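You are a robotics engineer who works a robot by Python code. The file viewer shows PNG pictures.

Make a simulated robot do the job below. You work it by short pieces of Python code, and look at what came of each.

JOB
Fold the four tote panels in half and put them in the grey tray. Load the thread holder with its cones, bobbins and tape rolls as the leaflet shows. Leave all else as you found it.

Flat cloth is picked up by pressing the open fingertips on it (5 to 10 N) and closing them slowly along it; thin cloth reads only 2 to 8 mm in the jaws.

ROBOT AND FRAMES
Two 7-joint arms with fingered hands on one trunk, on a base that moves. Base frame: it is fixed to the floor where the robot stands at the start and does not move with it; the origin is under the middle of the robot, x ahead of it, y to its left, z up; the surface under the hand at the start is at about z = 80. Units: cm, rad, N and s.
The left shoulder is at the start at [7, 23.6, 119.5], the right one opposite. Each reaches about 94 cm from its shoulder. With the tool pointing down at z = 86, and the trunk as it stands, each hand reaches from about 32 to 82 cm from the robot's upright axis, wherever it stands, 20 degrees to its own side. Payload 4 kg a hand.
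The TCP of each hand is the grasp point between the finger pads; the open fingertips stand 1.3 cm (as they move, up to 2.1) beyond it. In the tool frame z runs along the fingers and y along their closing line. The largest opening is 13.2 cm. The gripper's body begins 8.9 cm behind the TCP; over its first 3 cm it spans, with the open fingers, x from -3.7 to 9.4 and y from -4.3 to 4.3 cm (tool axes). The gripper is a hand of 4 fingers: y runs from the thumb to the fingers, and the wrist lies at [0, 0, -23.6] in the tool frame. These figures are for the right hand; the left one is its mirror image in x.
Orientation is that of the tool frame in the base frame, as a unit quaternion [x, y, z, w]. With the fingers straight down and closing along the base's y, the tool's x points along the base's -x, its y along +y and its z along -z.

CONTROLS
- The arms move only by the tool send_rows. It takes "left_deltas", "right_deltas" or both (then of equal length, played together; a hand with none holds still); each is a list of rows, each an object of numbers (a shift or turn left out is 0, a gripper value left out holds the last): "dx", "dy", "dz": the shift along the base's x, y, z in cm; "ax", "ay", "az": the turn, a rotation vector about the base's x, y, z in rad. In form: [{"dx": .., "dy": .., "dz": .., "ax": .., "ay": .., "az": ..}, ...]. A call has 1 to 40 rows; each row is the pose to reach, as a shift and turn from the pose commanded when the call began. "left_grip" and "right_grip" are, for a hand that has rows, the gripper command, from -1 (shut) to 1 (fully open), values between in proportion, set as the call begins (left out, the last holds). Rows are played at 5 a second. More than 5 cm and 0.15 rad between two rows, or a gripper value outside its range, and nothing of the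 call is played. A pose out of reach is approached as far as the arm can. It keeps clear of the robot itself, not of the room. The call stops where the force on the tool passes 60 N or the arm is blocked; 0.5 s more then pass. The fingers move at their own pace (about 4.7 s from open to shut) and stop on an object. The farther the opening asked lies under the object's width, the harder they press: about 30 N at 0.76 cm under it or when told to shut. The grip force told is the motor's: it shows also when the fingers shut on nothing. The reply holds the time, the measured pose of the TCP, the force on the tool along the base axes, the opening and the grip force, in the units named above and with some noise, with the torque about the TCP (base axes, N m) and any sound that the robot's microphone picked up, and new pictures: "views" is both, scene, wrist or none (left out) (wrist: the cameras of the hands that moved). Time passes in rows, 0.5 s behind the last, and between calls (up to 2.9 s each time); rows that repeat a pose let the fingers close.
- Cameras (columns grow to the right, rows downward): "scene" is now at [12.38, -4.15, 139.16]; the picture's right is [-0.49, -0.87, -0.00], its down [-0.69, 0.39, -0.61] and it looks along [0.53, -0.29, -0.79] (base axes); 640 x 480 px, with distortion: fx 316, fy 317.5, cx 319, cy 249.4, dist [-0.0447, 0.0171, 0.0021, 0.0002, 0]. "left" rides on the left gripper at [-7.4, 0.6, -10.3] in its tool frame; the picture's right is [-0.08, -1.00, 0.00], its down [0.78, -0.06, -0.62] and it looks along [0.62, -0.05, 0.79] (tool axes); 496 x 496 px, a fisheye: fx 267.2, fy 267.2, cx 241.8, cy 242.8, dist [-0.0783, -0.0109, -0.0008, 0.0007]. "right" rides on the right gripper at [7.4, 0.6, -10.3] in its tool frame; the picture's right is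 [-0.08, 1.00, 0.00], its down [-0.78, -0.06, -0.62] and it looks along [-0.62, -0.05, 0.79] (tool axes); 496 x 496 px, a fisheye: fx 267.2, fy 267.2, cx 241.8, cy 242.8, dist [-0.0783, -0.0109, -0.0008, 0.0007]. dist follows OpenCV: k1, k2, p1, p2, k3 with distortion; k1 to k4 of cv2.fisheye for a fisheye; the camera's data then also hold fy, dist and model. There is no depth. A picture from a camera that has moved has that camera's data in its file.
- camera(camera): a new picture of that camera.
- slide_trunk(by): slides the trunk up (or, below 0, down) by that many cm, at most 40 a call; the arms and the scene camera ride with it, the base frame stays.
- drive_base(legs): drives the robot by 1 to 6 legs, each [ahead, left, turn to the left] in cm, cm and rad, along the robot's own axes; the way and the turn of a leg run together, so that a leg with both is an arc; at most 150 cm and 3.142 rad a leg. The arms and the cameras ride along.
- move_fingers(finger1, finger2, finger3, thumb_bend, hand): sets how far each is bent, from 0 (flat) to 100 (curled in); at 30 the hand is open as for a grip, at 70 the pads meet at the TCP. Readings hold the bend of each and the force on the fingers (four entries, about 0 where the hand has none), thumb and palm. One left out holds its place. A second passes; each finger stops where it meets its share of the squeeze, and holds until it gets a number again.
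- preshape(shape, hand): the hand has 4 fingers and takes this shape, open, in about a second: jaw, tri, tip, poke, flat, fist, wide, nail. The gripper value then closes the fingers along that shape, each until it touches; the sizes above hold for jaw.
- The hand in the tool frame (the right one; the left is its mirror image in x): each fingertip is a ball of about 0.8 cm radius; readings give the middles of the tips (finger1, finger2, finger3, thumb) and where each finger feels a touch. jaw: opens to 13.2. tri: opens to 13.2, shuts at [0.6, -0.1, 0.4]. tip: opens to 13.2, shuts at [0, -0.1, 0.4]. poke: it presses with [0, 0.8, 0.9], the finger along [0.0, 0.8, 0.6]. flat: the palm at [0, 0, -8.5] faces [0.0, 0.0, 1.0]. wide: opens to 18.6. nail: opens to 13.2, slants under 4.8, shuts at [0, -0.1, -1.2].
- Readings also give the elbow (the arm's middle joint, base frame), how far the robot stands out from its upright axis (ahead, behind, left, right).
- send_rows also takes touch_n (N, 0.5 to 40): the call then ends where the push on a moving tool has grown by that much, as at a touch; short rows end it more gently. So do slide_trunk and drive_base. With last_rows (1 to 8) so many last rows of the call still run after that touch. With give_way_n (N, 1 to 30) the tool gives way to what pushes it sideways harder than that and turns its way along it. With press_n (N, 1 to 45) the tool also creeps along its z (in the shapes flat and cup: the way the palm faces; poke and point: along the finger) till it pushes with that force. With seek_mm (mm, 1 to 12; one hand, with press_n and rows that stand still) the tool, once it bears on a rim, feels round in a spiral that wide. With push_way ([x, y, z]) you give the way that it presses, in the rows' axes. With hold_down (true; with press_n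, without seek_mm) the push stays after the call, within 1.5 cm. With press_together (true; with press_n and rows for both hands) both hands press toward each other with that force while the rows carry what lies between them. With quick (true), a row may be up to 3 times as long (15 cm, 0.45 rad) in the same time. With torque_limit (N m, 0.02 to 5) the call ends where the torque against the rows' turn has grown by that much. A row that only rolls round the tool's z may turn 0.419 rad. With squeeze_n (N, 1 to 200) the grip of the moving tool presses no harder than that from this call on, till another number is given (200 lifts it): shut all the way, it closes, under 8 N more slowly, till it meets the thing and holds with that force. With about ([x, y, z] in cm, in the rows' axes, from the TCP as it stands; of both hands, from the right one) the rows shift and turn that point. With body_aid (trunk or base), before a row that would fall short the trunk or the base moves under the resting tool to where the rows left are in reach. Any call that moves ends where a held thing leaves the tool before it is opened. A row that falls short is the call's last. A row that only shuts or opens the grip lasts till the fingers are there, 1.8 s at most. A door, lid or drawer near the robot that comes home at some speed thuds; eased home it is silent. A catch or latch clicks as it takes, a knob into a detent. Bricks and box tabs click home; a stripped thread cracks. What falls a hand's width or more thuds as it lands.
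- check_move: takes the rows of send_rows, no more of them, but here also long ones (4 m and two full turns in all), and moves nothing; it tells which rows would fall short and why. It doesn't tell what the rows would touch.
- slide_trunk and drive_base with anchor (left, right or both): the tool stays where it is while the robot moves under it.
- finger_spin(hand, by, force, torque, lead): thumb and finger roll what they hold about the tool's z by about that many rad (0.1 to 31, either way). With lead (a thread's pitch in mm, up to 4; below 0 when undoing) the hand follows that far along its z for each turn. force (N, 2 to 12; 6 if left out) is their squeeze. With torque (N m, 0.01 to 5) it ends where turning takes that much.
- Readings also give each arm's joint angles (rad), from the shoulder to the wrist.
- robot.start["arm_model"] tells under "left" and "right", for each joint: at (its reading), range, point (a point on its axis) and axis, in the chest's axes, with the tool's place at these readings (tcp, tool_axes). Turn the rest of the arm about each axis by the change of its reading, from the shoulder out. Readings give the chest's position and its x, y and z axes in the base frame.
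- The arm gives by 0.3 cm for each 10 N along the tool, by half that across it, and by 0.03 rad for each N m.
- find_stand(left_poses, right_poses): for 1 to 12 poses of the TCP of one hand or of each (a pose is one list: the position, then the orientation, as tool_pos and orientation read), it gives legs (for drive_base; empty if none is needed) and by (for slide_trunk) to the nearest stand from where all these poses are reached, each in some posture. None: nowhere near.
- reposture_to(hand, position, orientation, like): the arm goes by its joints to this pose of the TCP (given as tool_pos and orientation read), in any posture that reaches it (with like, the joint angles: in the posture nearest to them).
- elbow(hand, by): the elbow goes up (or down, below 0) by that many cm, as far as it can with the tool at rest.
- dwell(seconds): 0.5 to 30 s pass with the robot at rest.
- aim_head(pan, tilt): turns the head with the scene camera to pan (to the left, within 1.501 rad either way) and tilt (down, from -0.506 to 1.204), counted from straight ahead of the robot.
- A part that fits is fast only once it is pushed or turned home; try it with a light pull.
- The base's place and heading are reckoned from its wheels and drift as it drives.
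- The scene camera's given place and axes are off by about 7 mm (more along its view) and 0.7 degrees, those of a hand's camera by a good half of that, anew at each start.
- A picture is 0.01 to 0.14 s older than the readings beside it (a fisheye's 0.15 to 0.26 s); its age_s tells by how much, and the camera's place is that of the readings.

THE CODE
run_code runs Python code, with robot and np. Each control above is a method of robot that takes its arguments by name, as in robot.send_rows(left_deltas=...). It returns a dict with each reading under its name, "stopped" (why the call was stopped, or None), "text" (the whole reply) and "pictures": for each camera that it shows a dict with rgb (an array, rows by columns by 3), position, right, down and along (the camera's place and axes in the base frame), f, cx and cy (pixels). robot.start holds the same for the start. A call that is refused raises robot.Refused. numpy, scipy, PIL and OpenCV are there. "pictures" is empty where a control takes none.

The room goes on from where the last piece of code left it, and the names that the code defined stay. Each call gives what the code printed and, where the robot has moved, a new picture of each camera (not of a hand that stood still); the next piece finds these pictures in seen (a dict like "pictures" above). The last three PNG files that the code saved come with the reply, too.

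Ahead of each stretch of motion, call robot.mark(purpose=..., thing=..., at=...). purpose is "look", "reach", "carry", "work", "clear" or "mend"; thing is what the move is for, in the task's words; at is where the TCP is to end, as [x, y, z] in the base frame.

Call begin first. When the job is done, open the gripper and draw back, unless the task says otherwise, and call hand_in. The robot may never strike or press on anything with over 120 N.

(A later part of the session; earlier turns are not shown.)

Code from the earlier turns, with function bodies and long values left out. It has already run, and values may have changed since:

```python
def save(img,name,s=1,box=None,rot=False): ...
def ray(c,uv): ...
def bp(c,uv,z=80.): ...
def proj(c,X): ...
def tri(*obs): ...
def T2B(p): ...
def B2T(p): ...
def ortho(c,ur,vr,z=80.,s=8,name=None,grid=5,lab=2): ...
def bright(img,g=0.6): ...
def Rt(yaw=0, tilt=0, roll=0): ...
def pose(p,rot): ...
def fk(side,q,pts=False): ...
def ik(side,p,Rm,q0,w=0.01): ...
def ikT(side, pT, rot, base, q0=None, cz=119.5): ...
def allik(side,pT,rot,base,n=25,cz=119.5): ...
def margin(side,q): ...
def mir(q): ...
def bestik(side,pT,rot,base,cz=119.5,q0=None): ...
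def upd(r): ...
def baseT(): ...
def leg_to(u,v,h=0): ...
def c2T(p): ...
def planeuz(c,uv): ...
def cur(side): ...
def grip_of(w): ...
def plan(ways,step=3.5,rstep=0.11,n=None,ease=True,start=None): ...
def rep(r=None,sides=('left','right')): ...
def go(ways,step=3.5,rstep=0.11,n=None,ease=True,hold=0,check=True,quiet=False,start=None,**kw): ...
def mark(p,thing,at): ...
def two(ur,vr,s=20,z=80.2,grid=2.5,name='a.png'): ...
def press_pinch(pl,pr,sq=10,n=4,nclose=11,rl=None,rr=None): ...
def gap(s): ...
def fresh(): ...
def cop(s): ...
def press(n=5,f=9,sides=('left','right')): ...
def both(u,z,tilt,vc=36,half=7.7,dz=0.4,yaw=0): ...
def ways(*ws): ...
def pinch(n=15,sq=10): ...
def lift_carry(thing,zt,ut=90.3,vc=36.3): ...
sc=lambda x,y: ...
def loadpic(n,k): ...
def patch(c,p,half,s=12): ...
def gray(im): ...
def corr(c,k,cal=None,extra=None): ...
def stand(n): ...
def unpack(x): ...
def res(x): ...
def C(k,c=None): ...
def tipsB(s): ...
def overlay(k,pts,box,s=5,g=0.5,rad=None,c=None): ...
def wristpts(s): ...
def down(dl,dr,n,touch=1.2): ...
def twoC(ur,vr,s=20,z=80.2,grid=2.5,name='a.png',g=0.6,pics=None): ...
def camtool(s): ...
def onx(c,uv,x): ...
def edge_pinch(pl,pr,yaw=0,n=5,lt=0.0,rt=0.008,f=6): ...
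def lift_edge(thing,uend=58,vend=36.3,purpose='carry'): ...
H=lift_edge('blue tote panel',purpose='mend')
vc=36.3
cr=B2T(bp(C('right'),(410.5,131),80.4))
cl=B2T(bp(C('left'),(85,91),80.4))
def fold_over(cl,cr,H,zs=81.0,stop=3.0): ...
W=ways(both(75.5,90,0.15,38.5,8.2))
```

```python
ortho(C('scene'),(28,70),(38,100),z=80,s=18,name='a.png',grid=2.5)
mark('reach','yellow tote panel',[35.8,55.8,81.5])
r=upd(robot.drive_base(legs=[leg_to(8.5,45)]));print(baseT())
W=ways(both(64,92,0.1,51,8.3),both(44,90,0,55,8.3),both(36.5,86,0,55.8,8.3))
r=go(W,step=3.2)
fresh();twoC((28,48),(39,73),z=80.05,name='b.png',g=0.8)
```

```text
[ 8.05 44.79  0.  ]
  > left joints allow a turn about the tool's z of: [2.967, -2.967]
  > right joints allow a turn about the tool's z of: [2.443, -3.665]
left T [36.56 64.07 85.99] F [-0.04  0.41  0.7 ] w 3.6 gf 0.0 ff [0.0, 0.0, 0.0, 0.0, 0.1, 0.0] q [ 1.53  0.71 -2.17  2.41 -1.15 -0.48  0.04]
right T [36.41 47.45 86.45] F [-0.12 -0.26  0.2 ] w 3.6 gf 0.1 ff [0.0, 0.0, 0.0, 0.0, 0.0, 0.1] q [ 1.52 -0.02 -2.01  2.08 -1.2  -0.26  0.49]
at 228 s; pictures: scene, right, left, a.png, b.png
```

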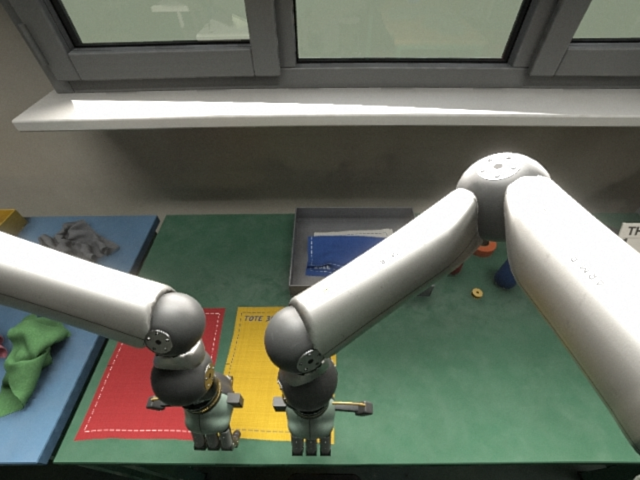

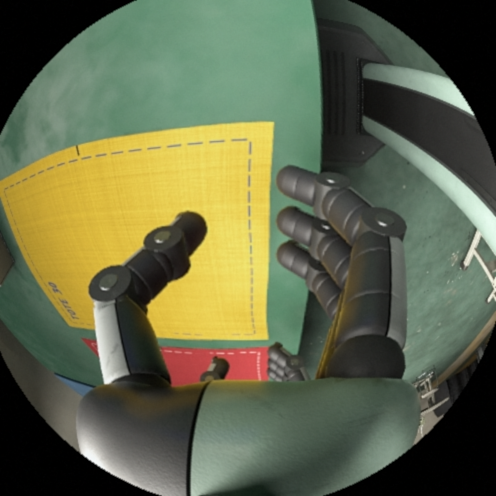

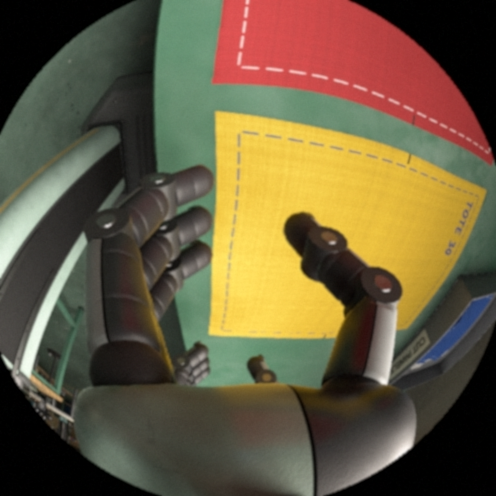

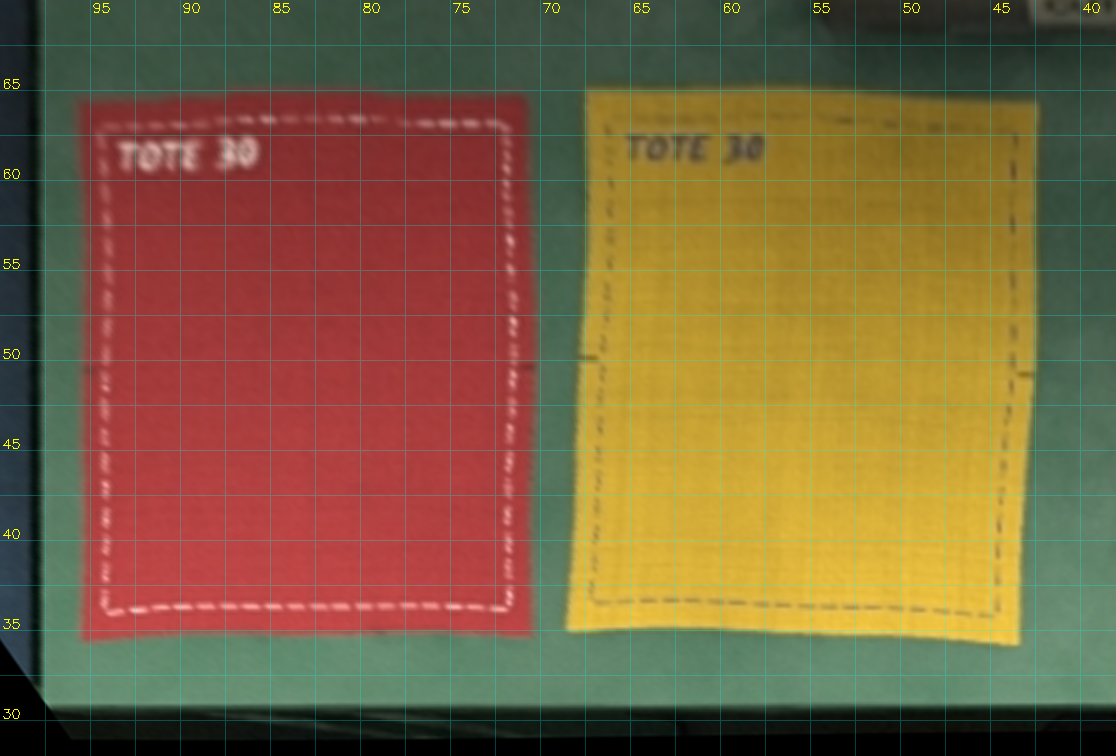

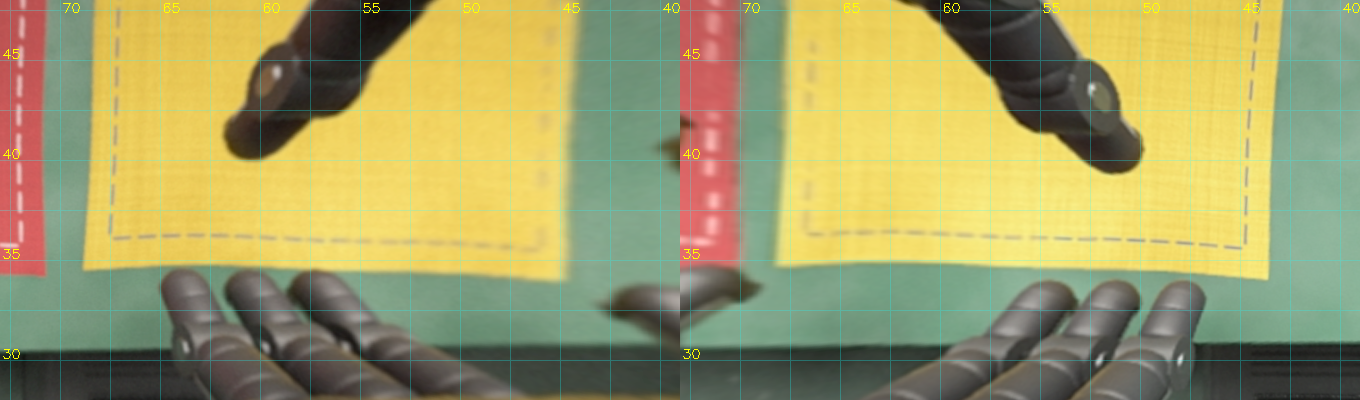

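```python
edge_pinch([35.8,64.6],[35.4,47.8],yaw=0.025,n=4,lt=-0.005)
```

```text
left [35.75 64.63 81.24] [-1.3   0.05  3.5 ] cop [0.72 0.98]
right [35.47 47.8  81.57] [-0.32 -0.86  6.1 ] cop [2.99 1.26]
  > left joints allow a turn about the tool's z of: [2.967, -3.142]
  > right joints allow a turn about the tool's z of: [2.618, -3.491]
left T [35.83 64.57 81.29] F [0.07 0.67 6.6 ] w 0.0 gf 9.6 ff [0.0, 0.4, 0.1, 0.0, 2.9, 0.1] q [ 1.41  0.72 -2.2   2.31 -1.06 -0.57 -0.12]
right T [35.48 47.83 81.43] F [ 1.1  -0.66  5.9 ] w 0.46 gf 10.1 ff [0.0, 1.8, 0.0, 0.0, 0.0, 0.0] q [ 1.42 -0.06 -2.1   1.98 -1.16 -0.35  0.46]
[[-2.32, -0.35, 0.33], [0.04, 0.72, 0.6], [2.32, -0.33, 0.39], [-0.02, -0.87, 0.3]] [[2.25, -0.54, 0.31], [0.07, 0.02, 0.36], [-2.31, -0.36, 0.33], [-0.01, -1.69, 0.18]] 1.62 1.72
at 235 s; pictures: scene, right, left, a.png, b.png
```

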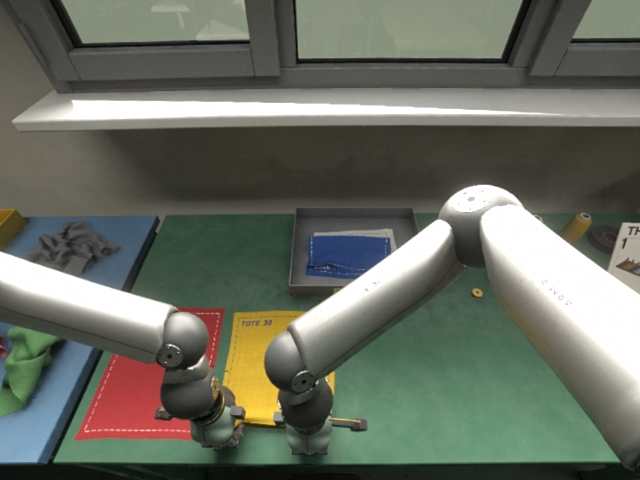

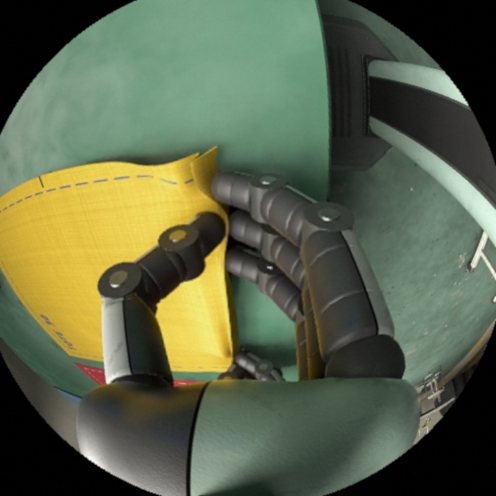

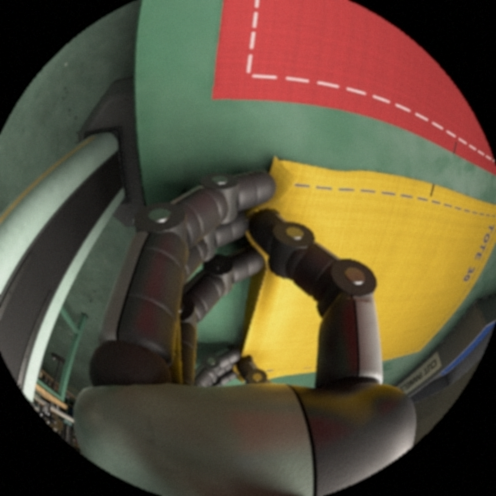

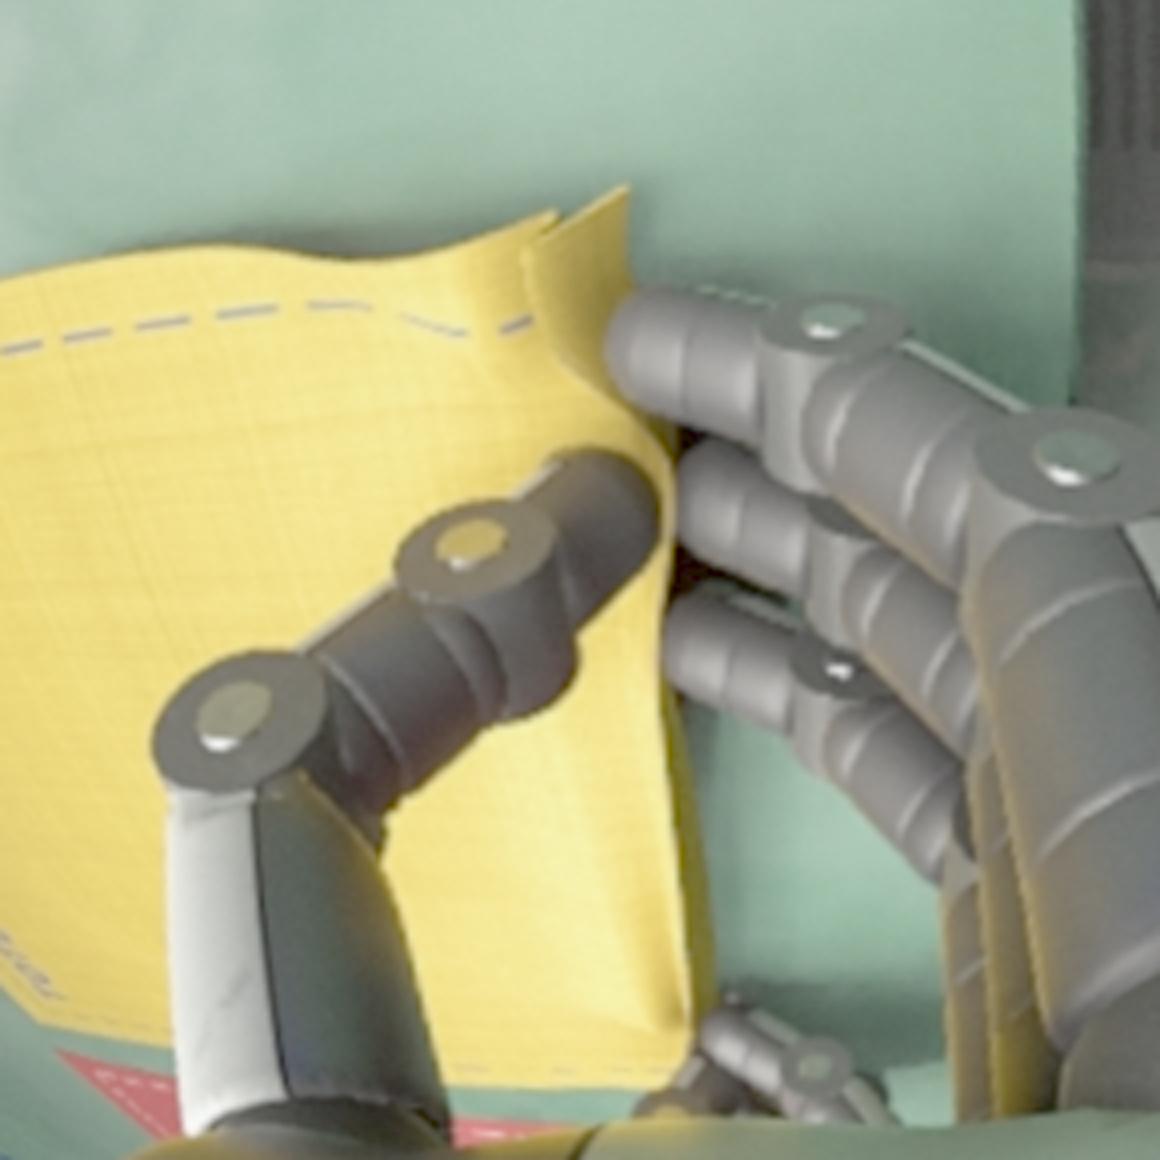

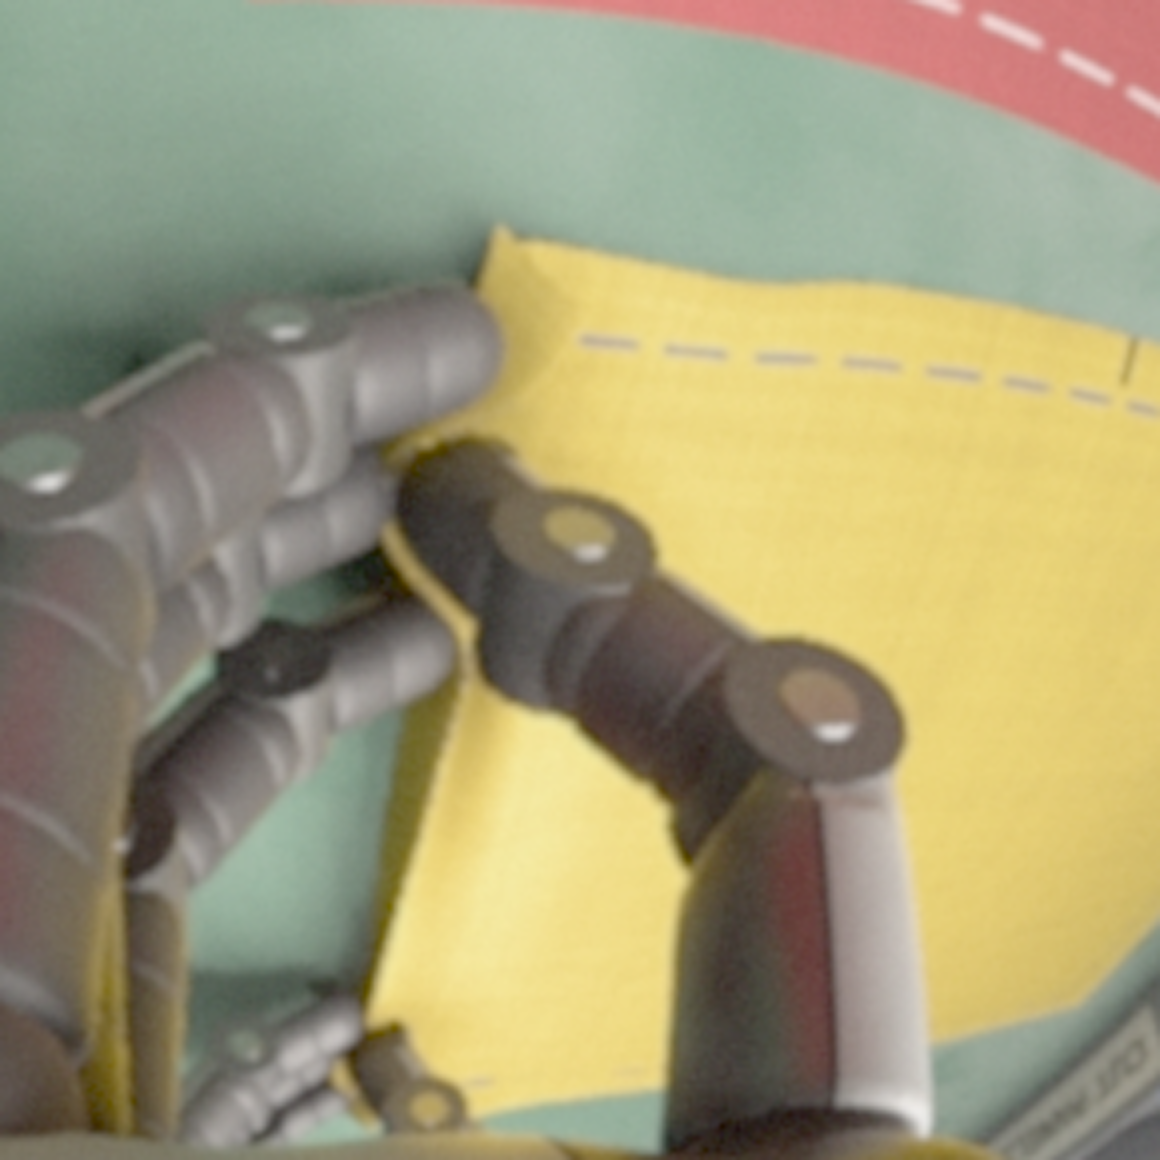

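```python
import inspect
print(baseT(), gap('left'), gap('right'))
```

```text
[ 8.05 44.76  0.  ] 1.62 1.72
at 235 s; pictures: none, as the robot has not moved
```

```python
H=lift_edge('yellow tote panel',vend=36.3);print(H)
fresh();save(seen['scene'],'a.png',1.6)
```

```text
> left joints allow a turn about the tool's z of: [3.316, -2.793]
  > right joints allow a turn about the tool's z of: [3.142, -2.967]
left T [ 57.94  44.29 111.18] F [-0.31 -0.33  0.8 ] w 0.0 gf 10.3 ff [0.0, 0.1, 0.0, 0.0, 0.0, 0.0] q [ 2.15  0.18 -1.89  1.95 -1.22  0.16  0.19]
right T [ 58.03  28.2  111.48] F [-0.14 -0.48  0.3 ] w 0.09 gf 9.8 ff [0.0, 0.1, 0.0, 0.0, 0.1, 0.0] q [ 2.24  0.65 -2.03  2.19 -1.22  0.11 -0.09]
1.7 1.65
8.0205161184159
at 243 s; pictures: scene, right, left, a.png
```

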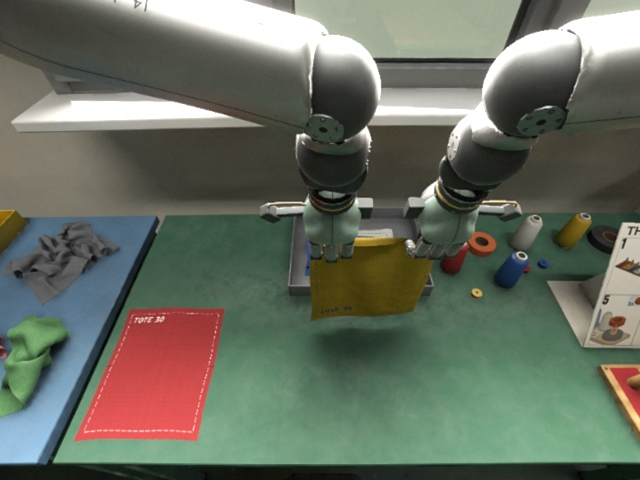

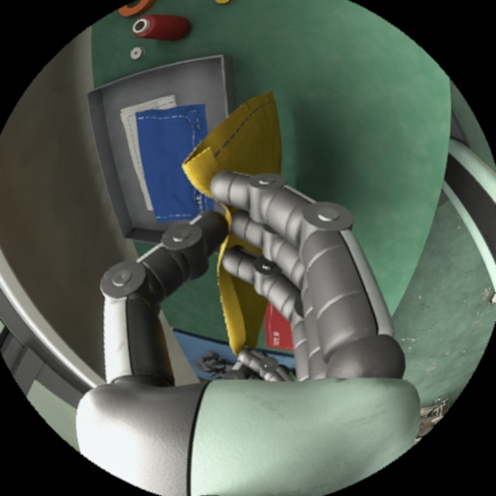

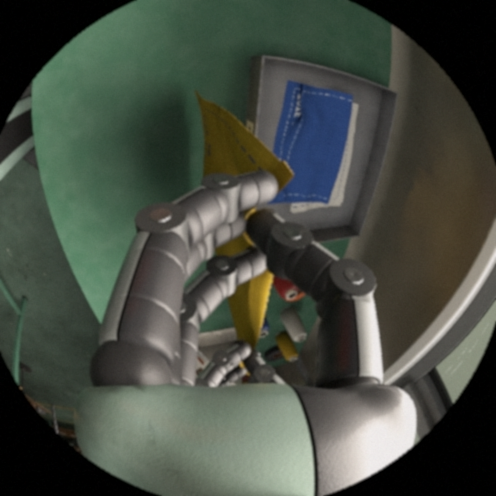

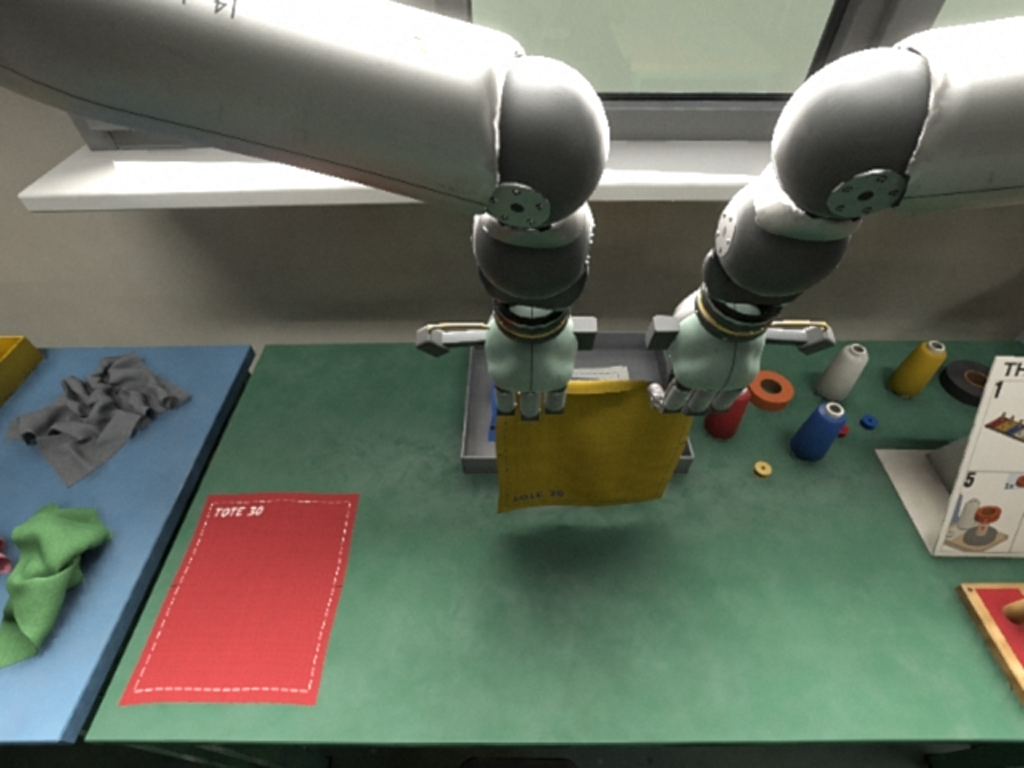

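```python
for a in [(('scene',(311,320)),('left',(197,92))),(('scene',(414,311.5)),('right',(274,92)))]:
    try:
        r=tri([(C(k),p) for k,p in a]);print(r, B2T(r[0]) if isinstance(r,tuple) else B2T(r))
    except Exception as e: print('err',e)
```

```text
err tuple indices must be integers or slices, not str
err tuple indices must be integers or slices, not str
at 243 s; pictures: none, as the robot has not moved
```

```python
def T3(*obs):
    X,e=tri(*[(C(k) if isinstance(k,str) else k,p) for k,p in obs]);return B2T(X),np.round(e,2)
print(T3(('scene',(311,320)),('left',(197,92))));print(T3(('scene',(414,311.5)),('right',(274,92))))
```

```text
(array([59.77, 48.21, 82.49]), array([0.07, 0.07]))
(array([60.72, 23.84, 85.2 ]), array([0.35, 0.35]))
at 243 s; pictures: none, as the robot has not moved
```

```python
vc=36.8
mark('work','yellow tote panel',[83.5,vc,103.3])
W=ways(both(66,110,0.38,vc,H),both(74,107.9,0.45,vc,H),both(80,105.6,0.5,vc,H),both(83.5,103.3,0.52,vc,H))
r=go(W,step=1.7);print(gap('left'),gap('right'))
fresh();twoC((66,97),(19,55),z=81.3,name='a.png');save(bright(seen['right'],0.45),'b.png',2.2);save(bright(seen['left'],0.45),'c.png',2.2)
```

```text
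> left joints allow a turn about the tool's z of: [2.793, -6.283]
  > right joints allow a turn about the tool's z of: [4.014, -2.618]
left T [ 83.5   44.77 103.33] F [-0.43 -0.27  1.  ] w 0.0 gf 10.0 ff [0.1, 0.0, 0.1, 0.1, 0.0, 0.0] q [ 1.86 -0.04 -2.2   1.09 -0.92  0.05 -0.34]
right T [ 83.41  28.78 103.73] F [-0.68 -0.46  0.  ] w 0.09 gf 9.8 ff [0.0, 0.0, 0.1, 0.0, 0.0, 0.0] q [ 1.9   0.37 -2.17  1.36 -0.88 -0.05 -0.54]
1.7 1.65
at 248 s; pictures: scene, right, left, a.png, b.png, c.png
```

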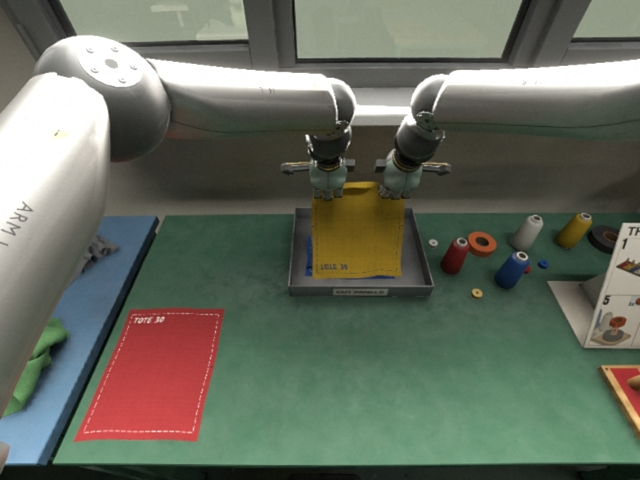

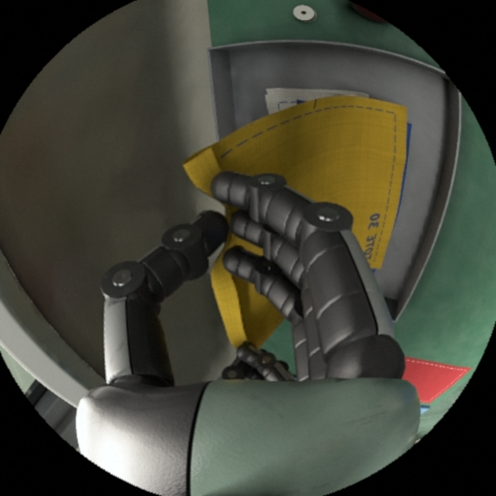

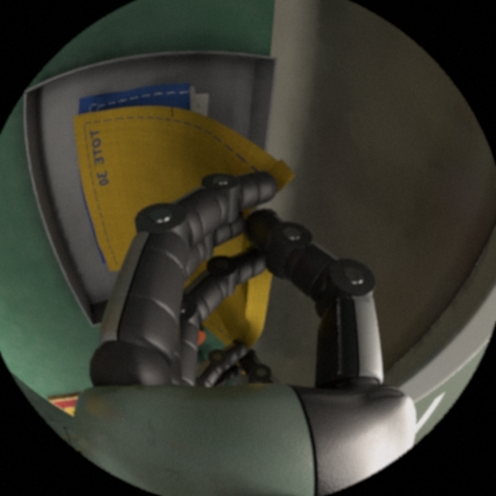

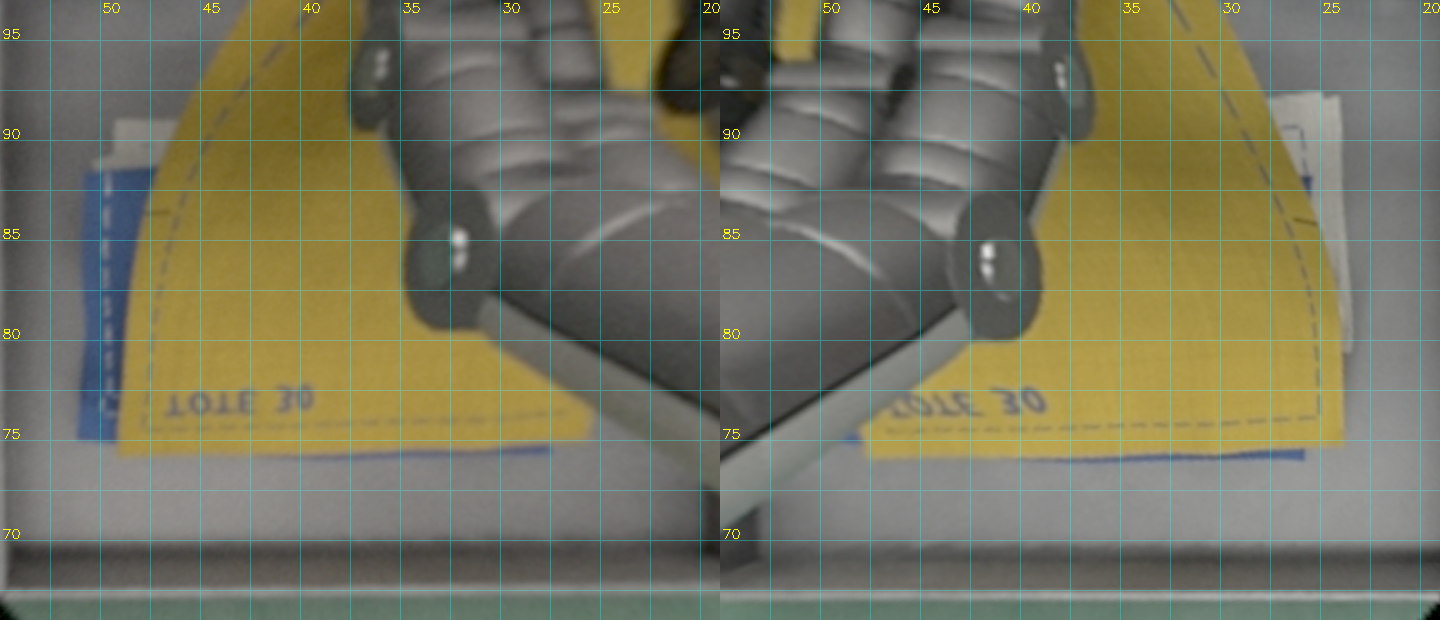

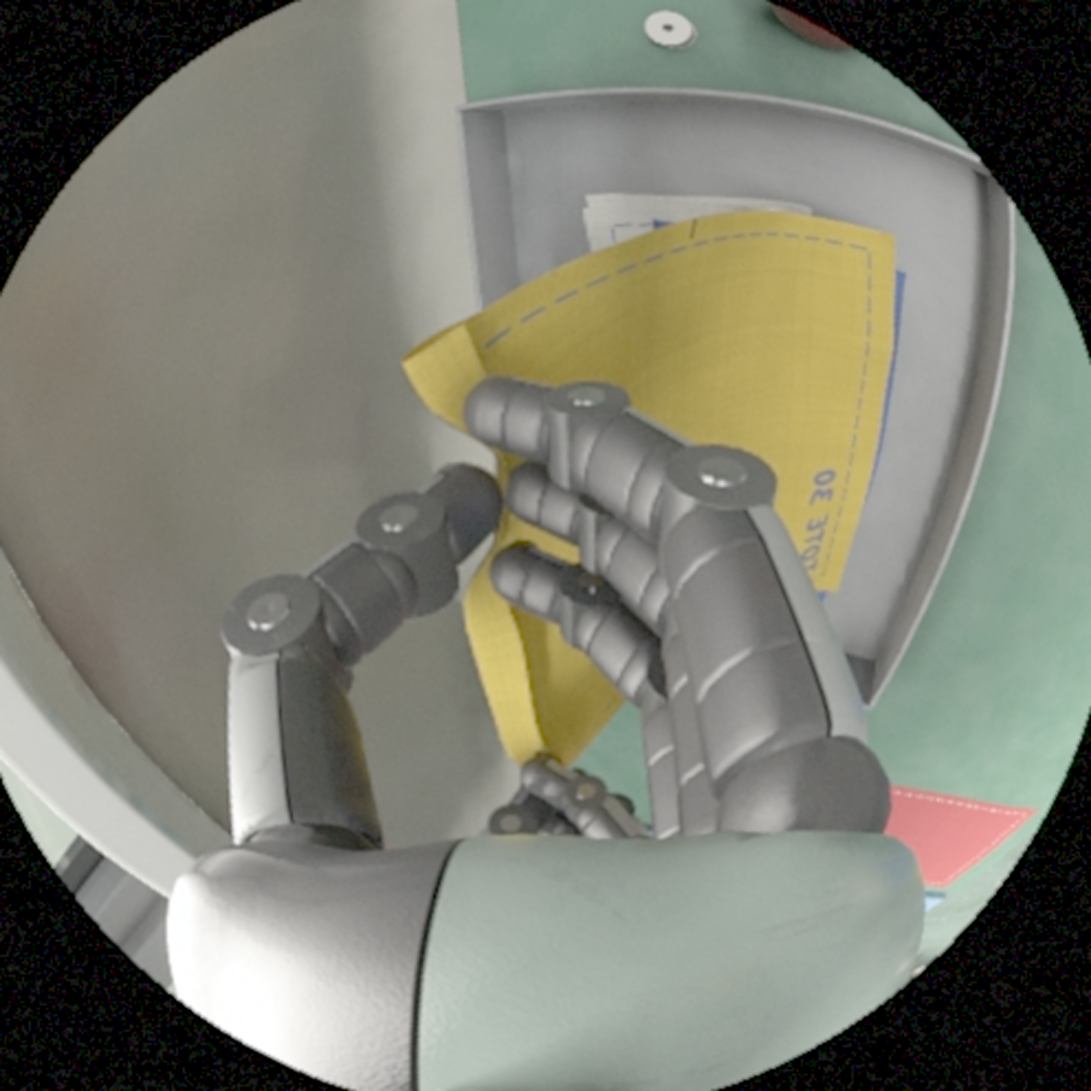

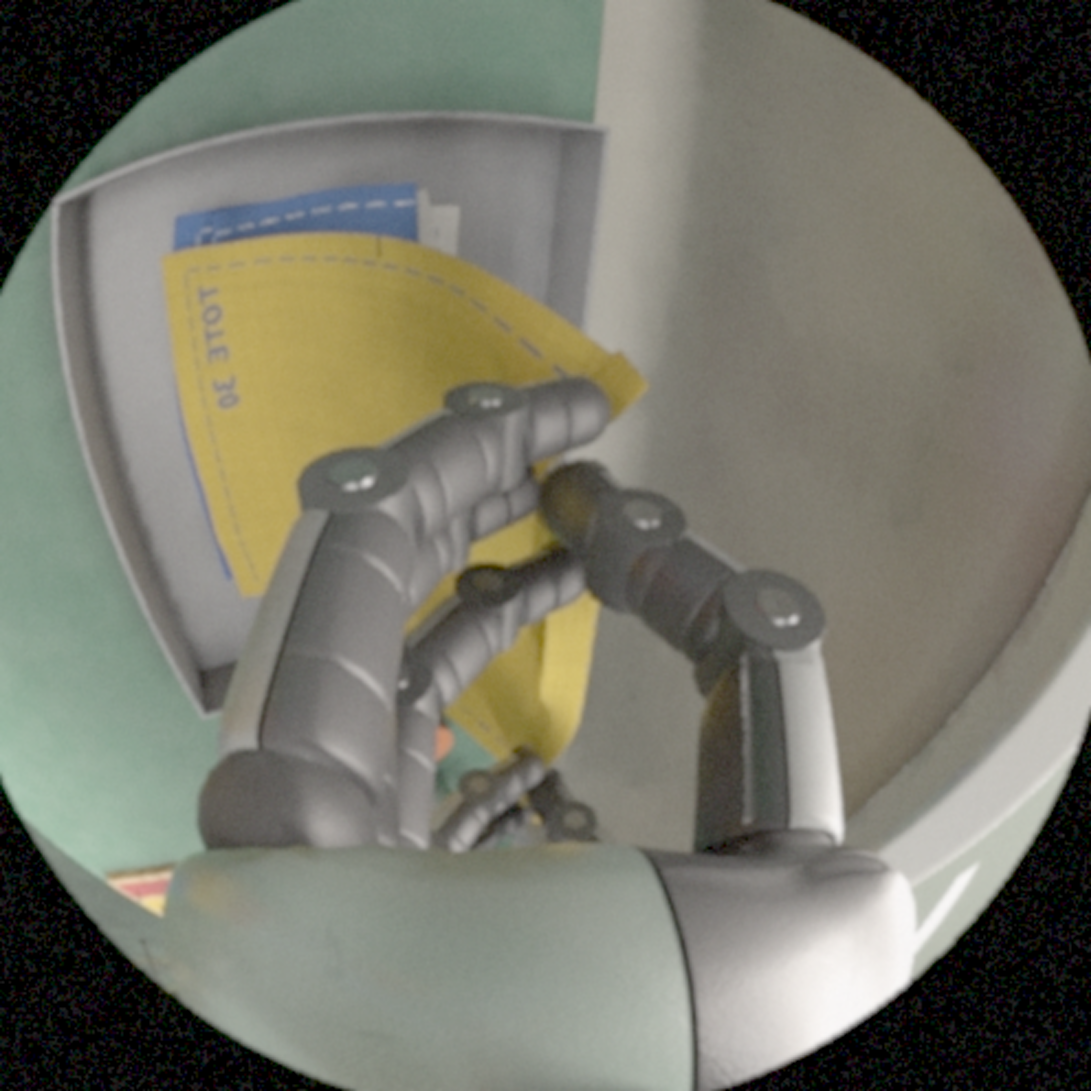

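```python
cl=np.array([74.2,49.1]);cr=np.array([74.7,23.8])
mark('work','yellow tote panel',[77.5,36.5,85.6])
fold_over(cl,cr,H,zs=81.4)
```

```text
> left joints allow a turn about the tool's z of: [2.793, -6.109]
  > right joints allow a turn about the tool's z of: [6.283, -2.618]
left T [77.33 44.51 85.64] F [ 0.04 -0.41  0.8 ] w 0.0 gf 9.9 ff [0.0, 0.0, 0.0, 0.0, 0.0, 0.0] q [ 1.49 -0.01 -2.05  1.02 -0.93 -0.19 -0.46]
right T [77.63 28.41 86.05] F [-0.37 -0.45  0.2 ] w 0.09 gf 10.2 ff [0.0, 0.0, 0.0, 0.1, 0.0, 0.0] q [ 1.56  0.39 -2.12  1.31 -0.81 -0.2  -0.64]
1.7 1.65
at 253 s; pictures: scene, right, left, a.png, b.png, c.png
```

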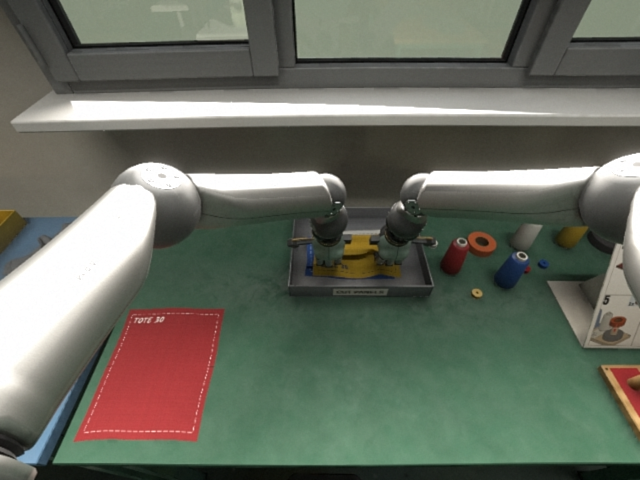

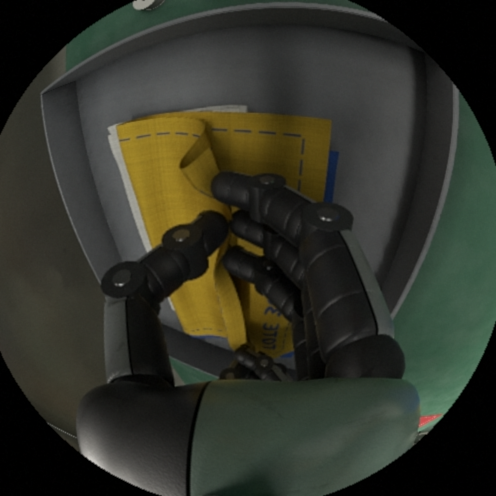

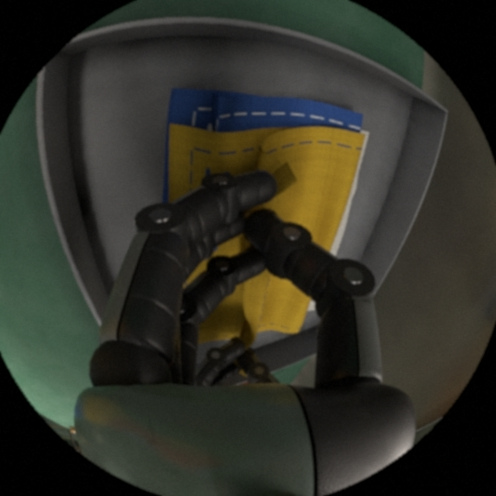

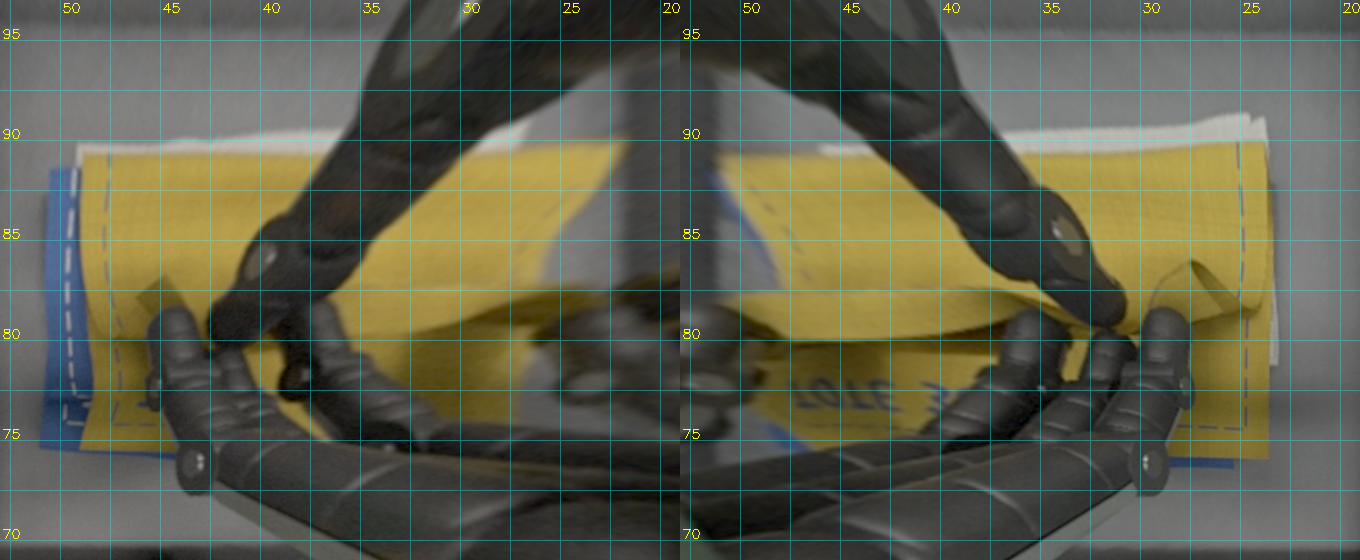

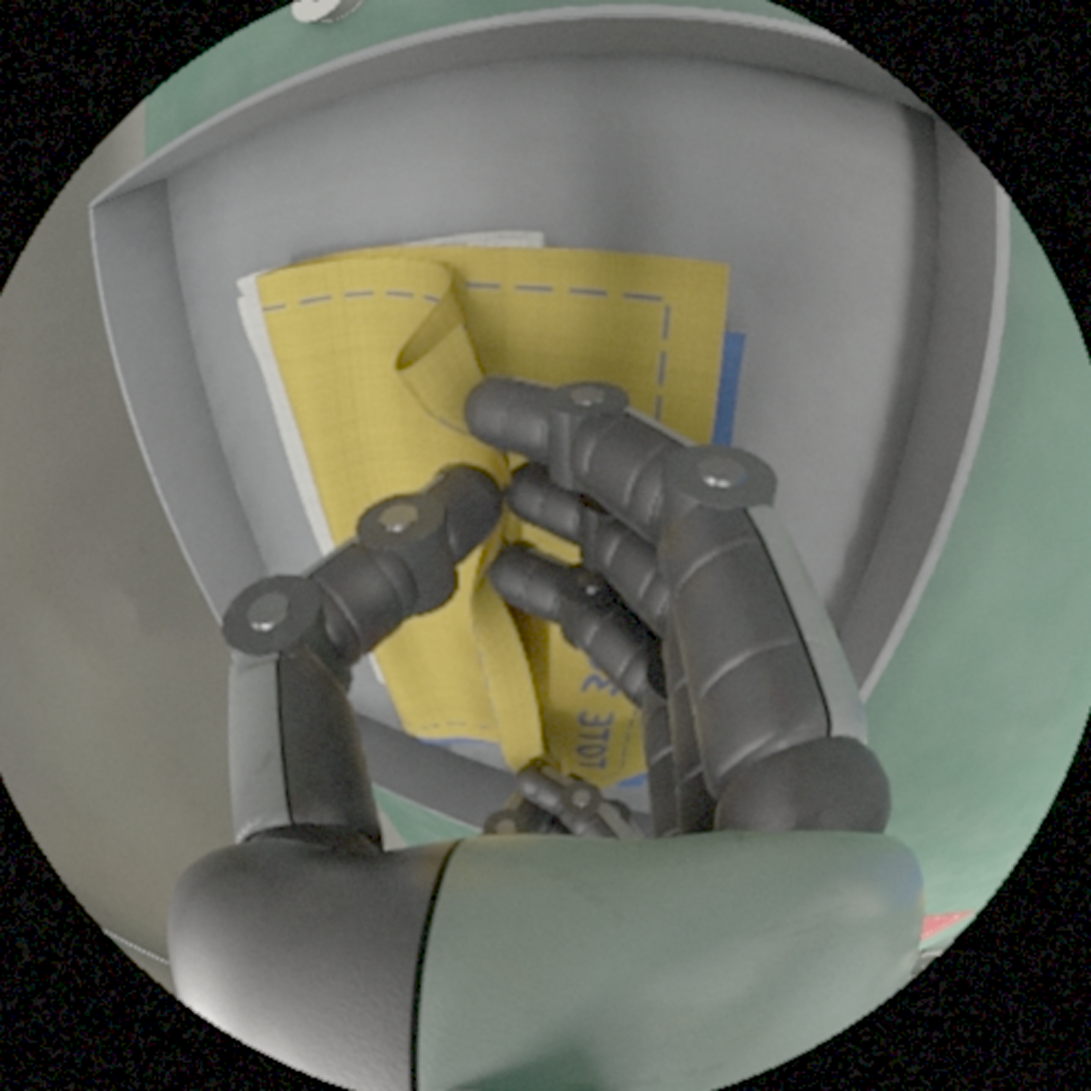

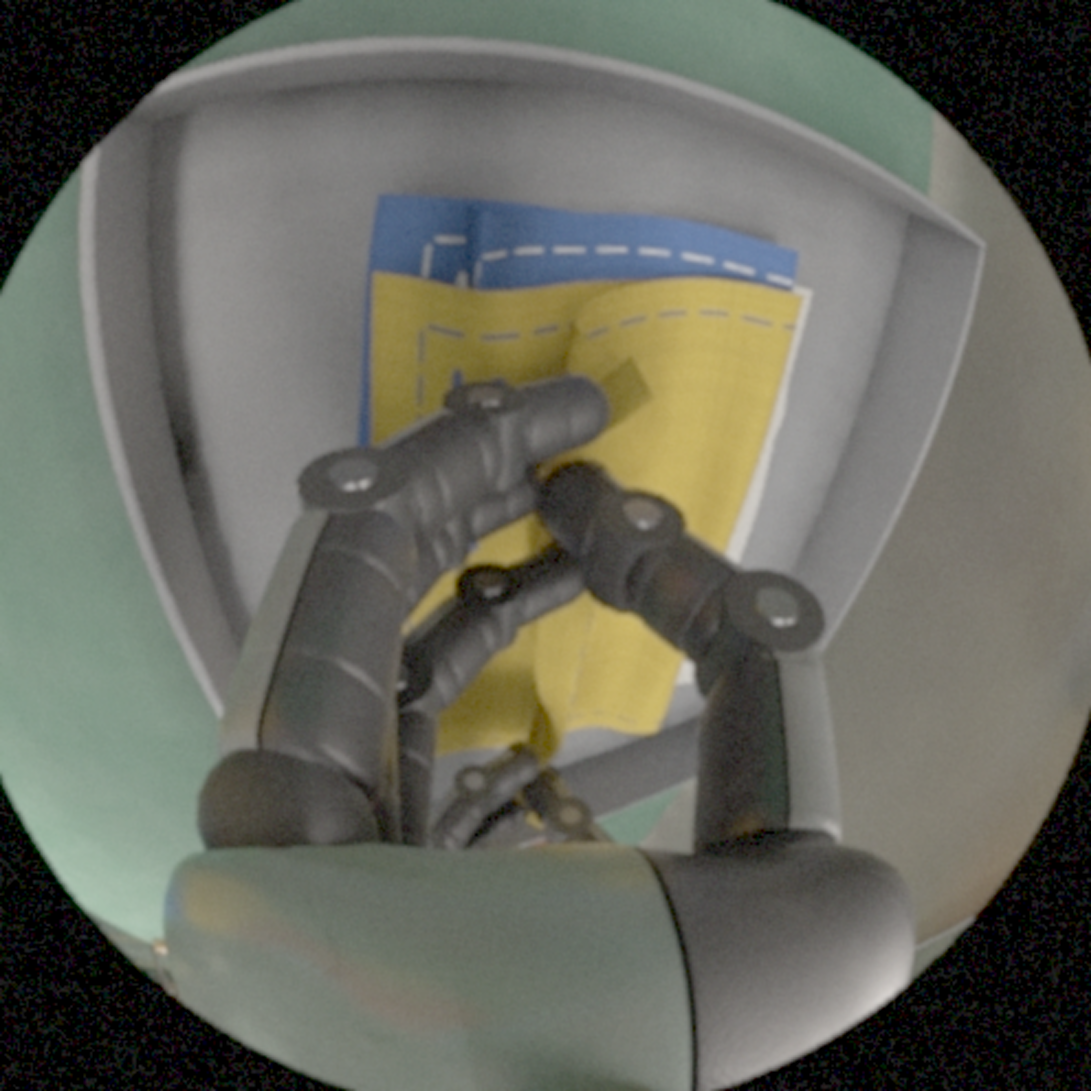

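```python
def lay(pl,pr,zs,yaw=0,thing=''):
    zl=zs+1.75;zr=zs+2.15
    r=go({'left':[([pl[0],pl[1],zl],Rt(np.pi-yaw,0.3))],'right':[([pr[0],pr[1],zr],Rt(np.pi-yaw,0.3))]},step=0.9)
    fresh();twoC((69,97),(19,53),z=zs,name='a.png');save(bright(seen['right'],0.45),'b.png',2.2);save(bright(seen['left'],0.45),'c.png',2.2)
mark('work','yellow tote panel',[75.5,36.5,83.3])
lay([75.4,44.6],[75.6,28.2],81.35)
```

```text
> left joints allow a turn about the tool's z of: [2.793, -5.934]
  > right joints allow a turn about the tool's z of: [6.283, -2.618]
left T [75.43 44.65 83.16] F [ 0.1  -0.28  1.2 ] w 0.0 gf 10.0 ff [0.0, 0.0, 0.0, 0.0, 0.1, 0.0] q [ 1.45 -0.04 -2.06  0.94 -0.96 -0.1  -0.51]
right T [75.69 28.24 83.53] F [-0.11 -0.57  0.3 ] w 0.09 gf 9.9 ff [0.1, 0.0, 0.0, 0.1, 0.0, 0.1] q [ 1.52  0.36 -2.11  1.25 -0.85 -0.12 -0.64]
at 254 s; pictures: scene, right, left, a.png, b.png, c.png
```

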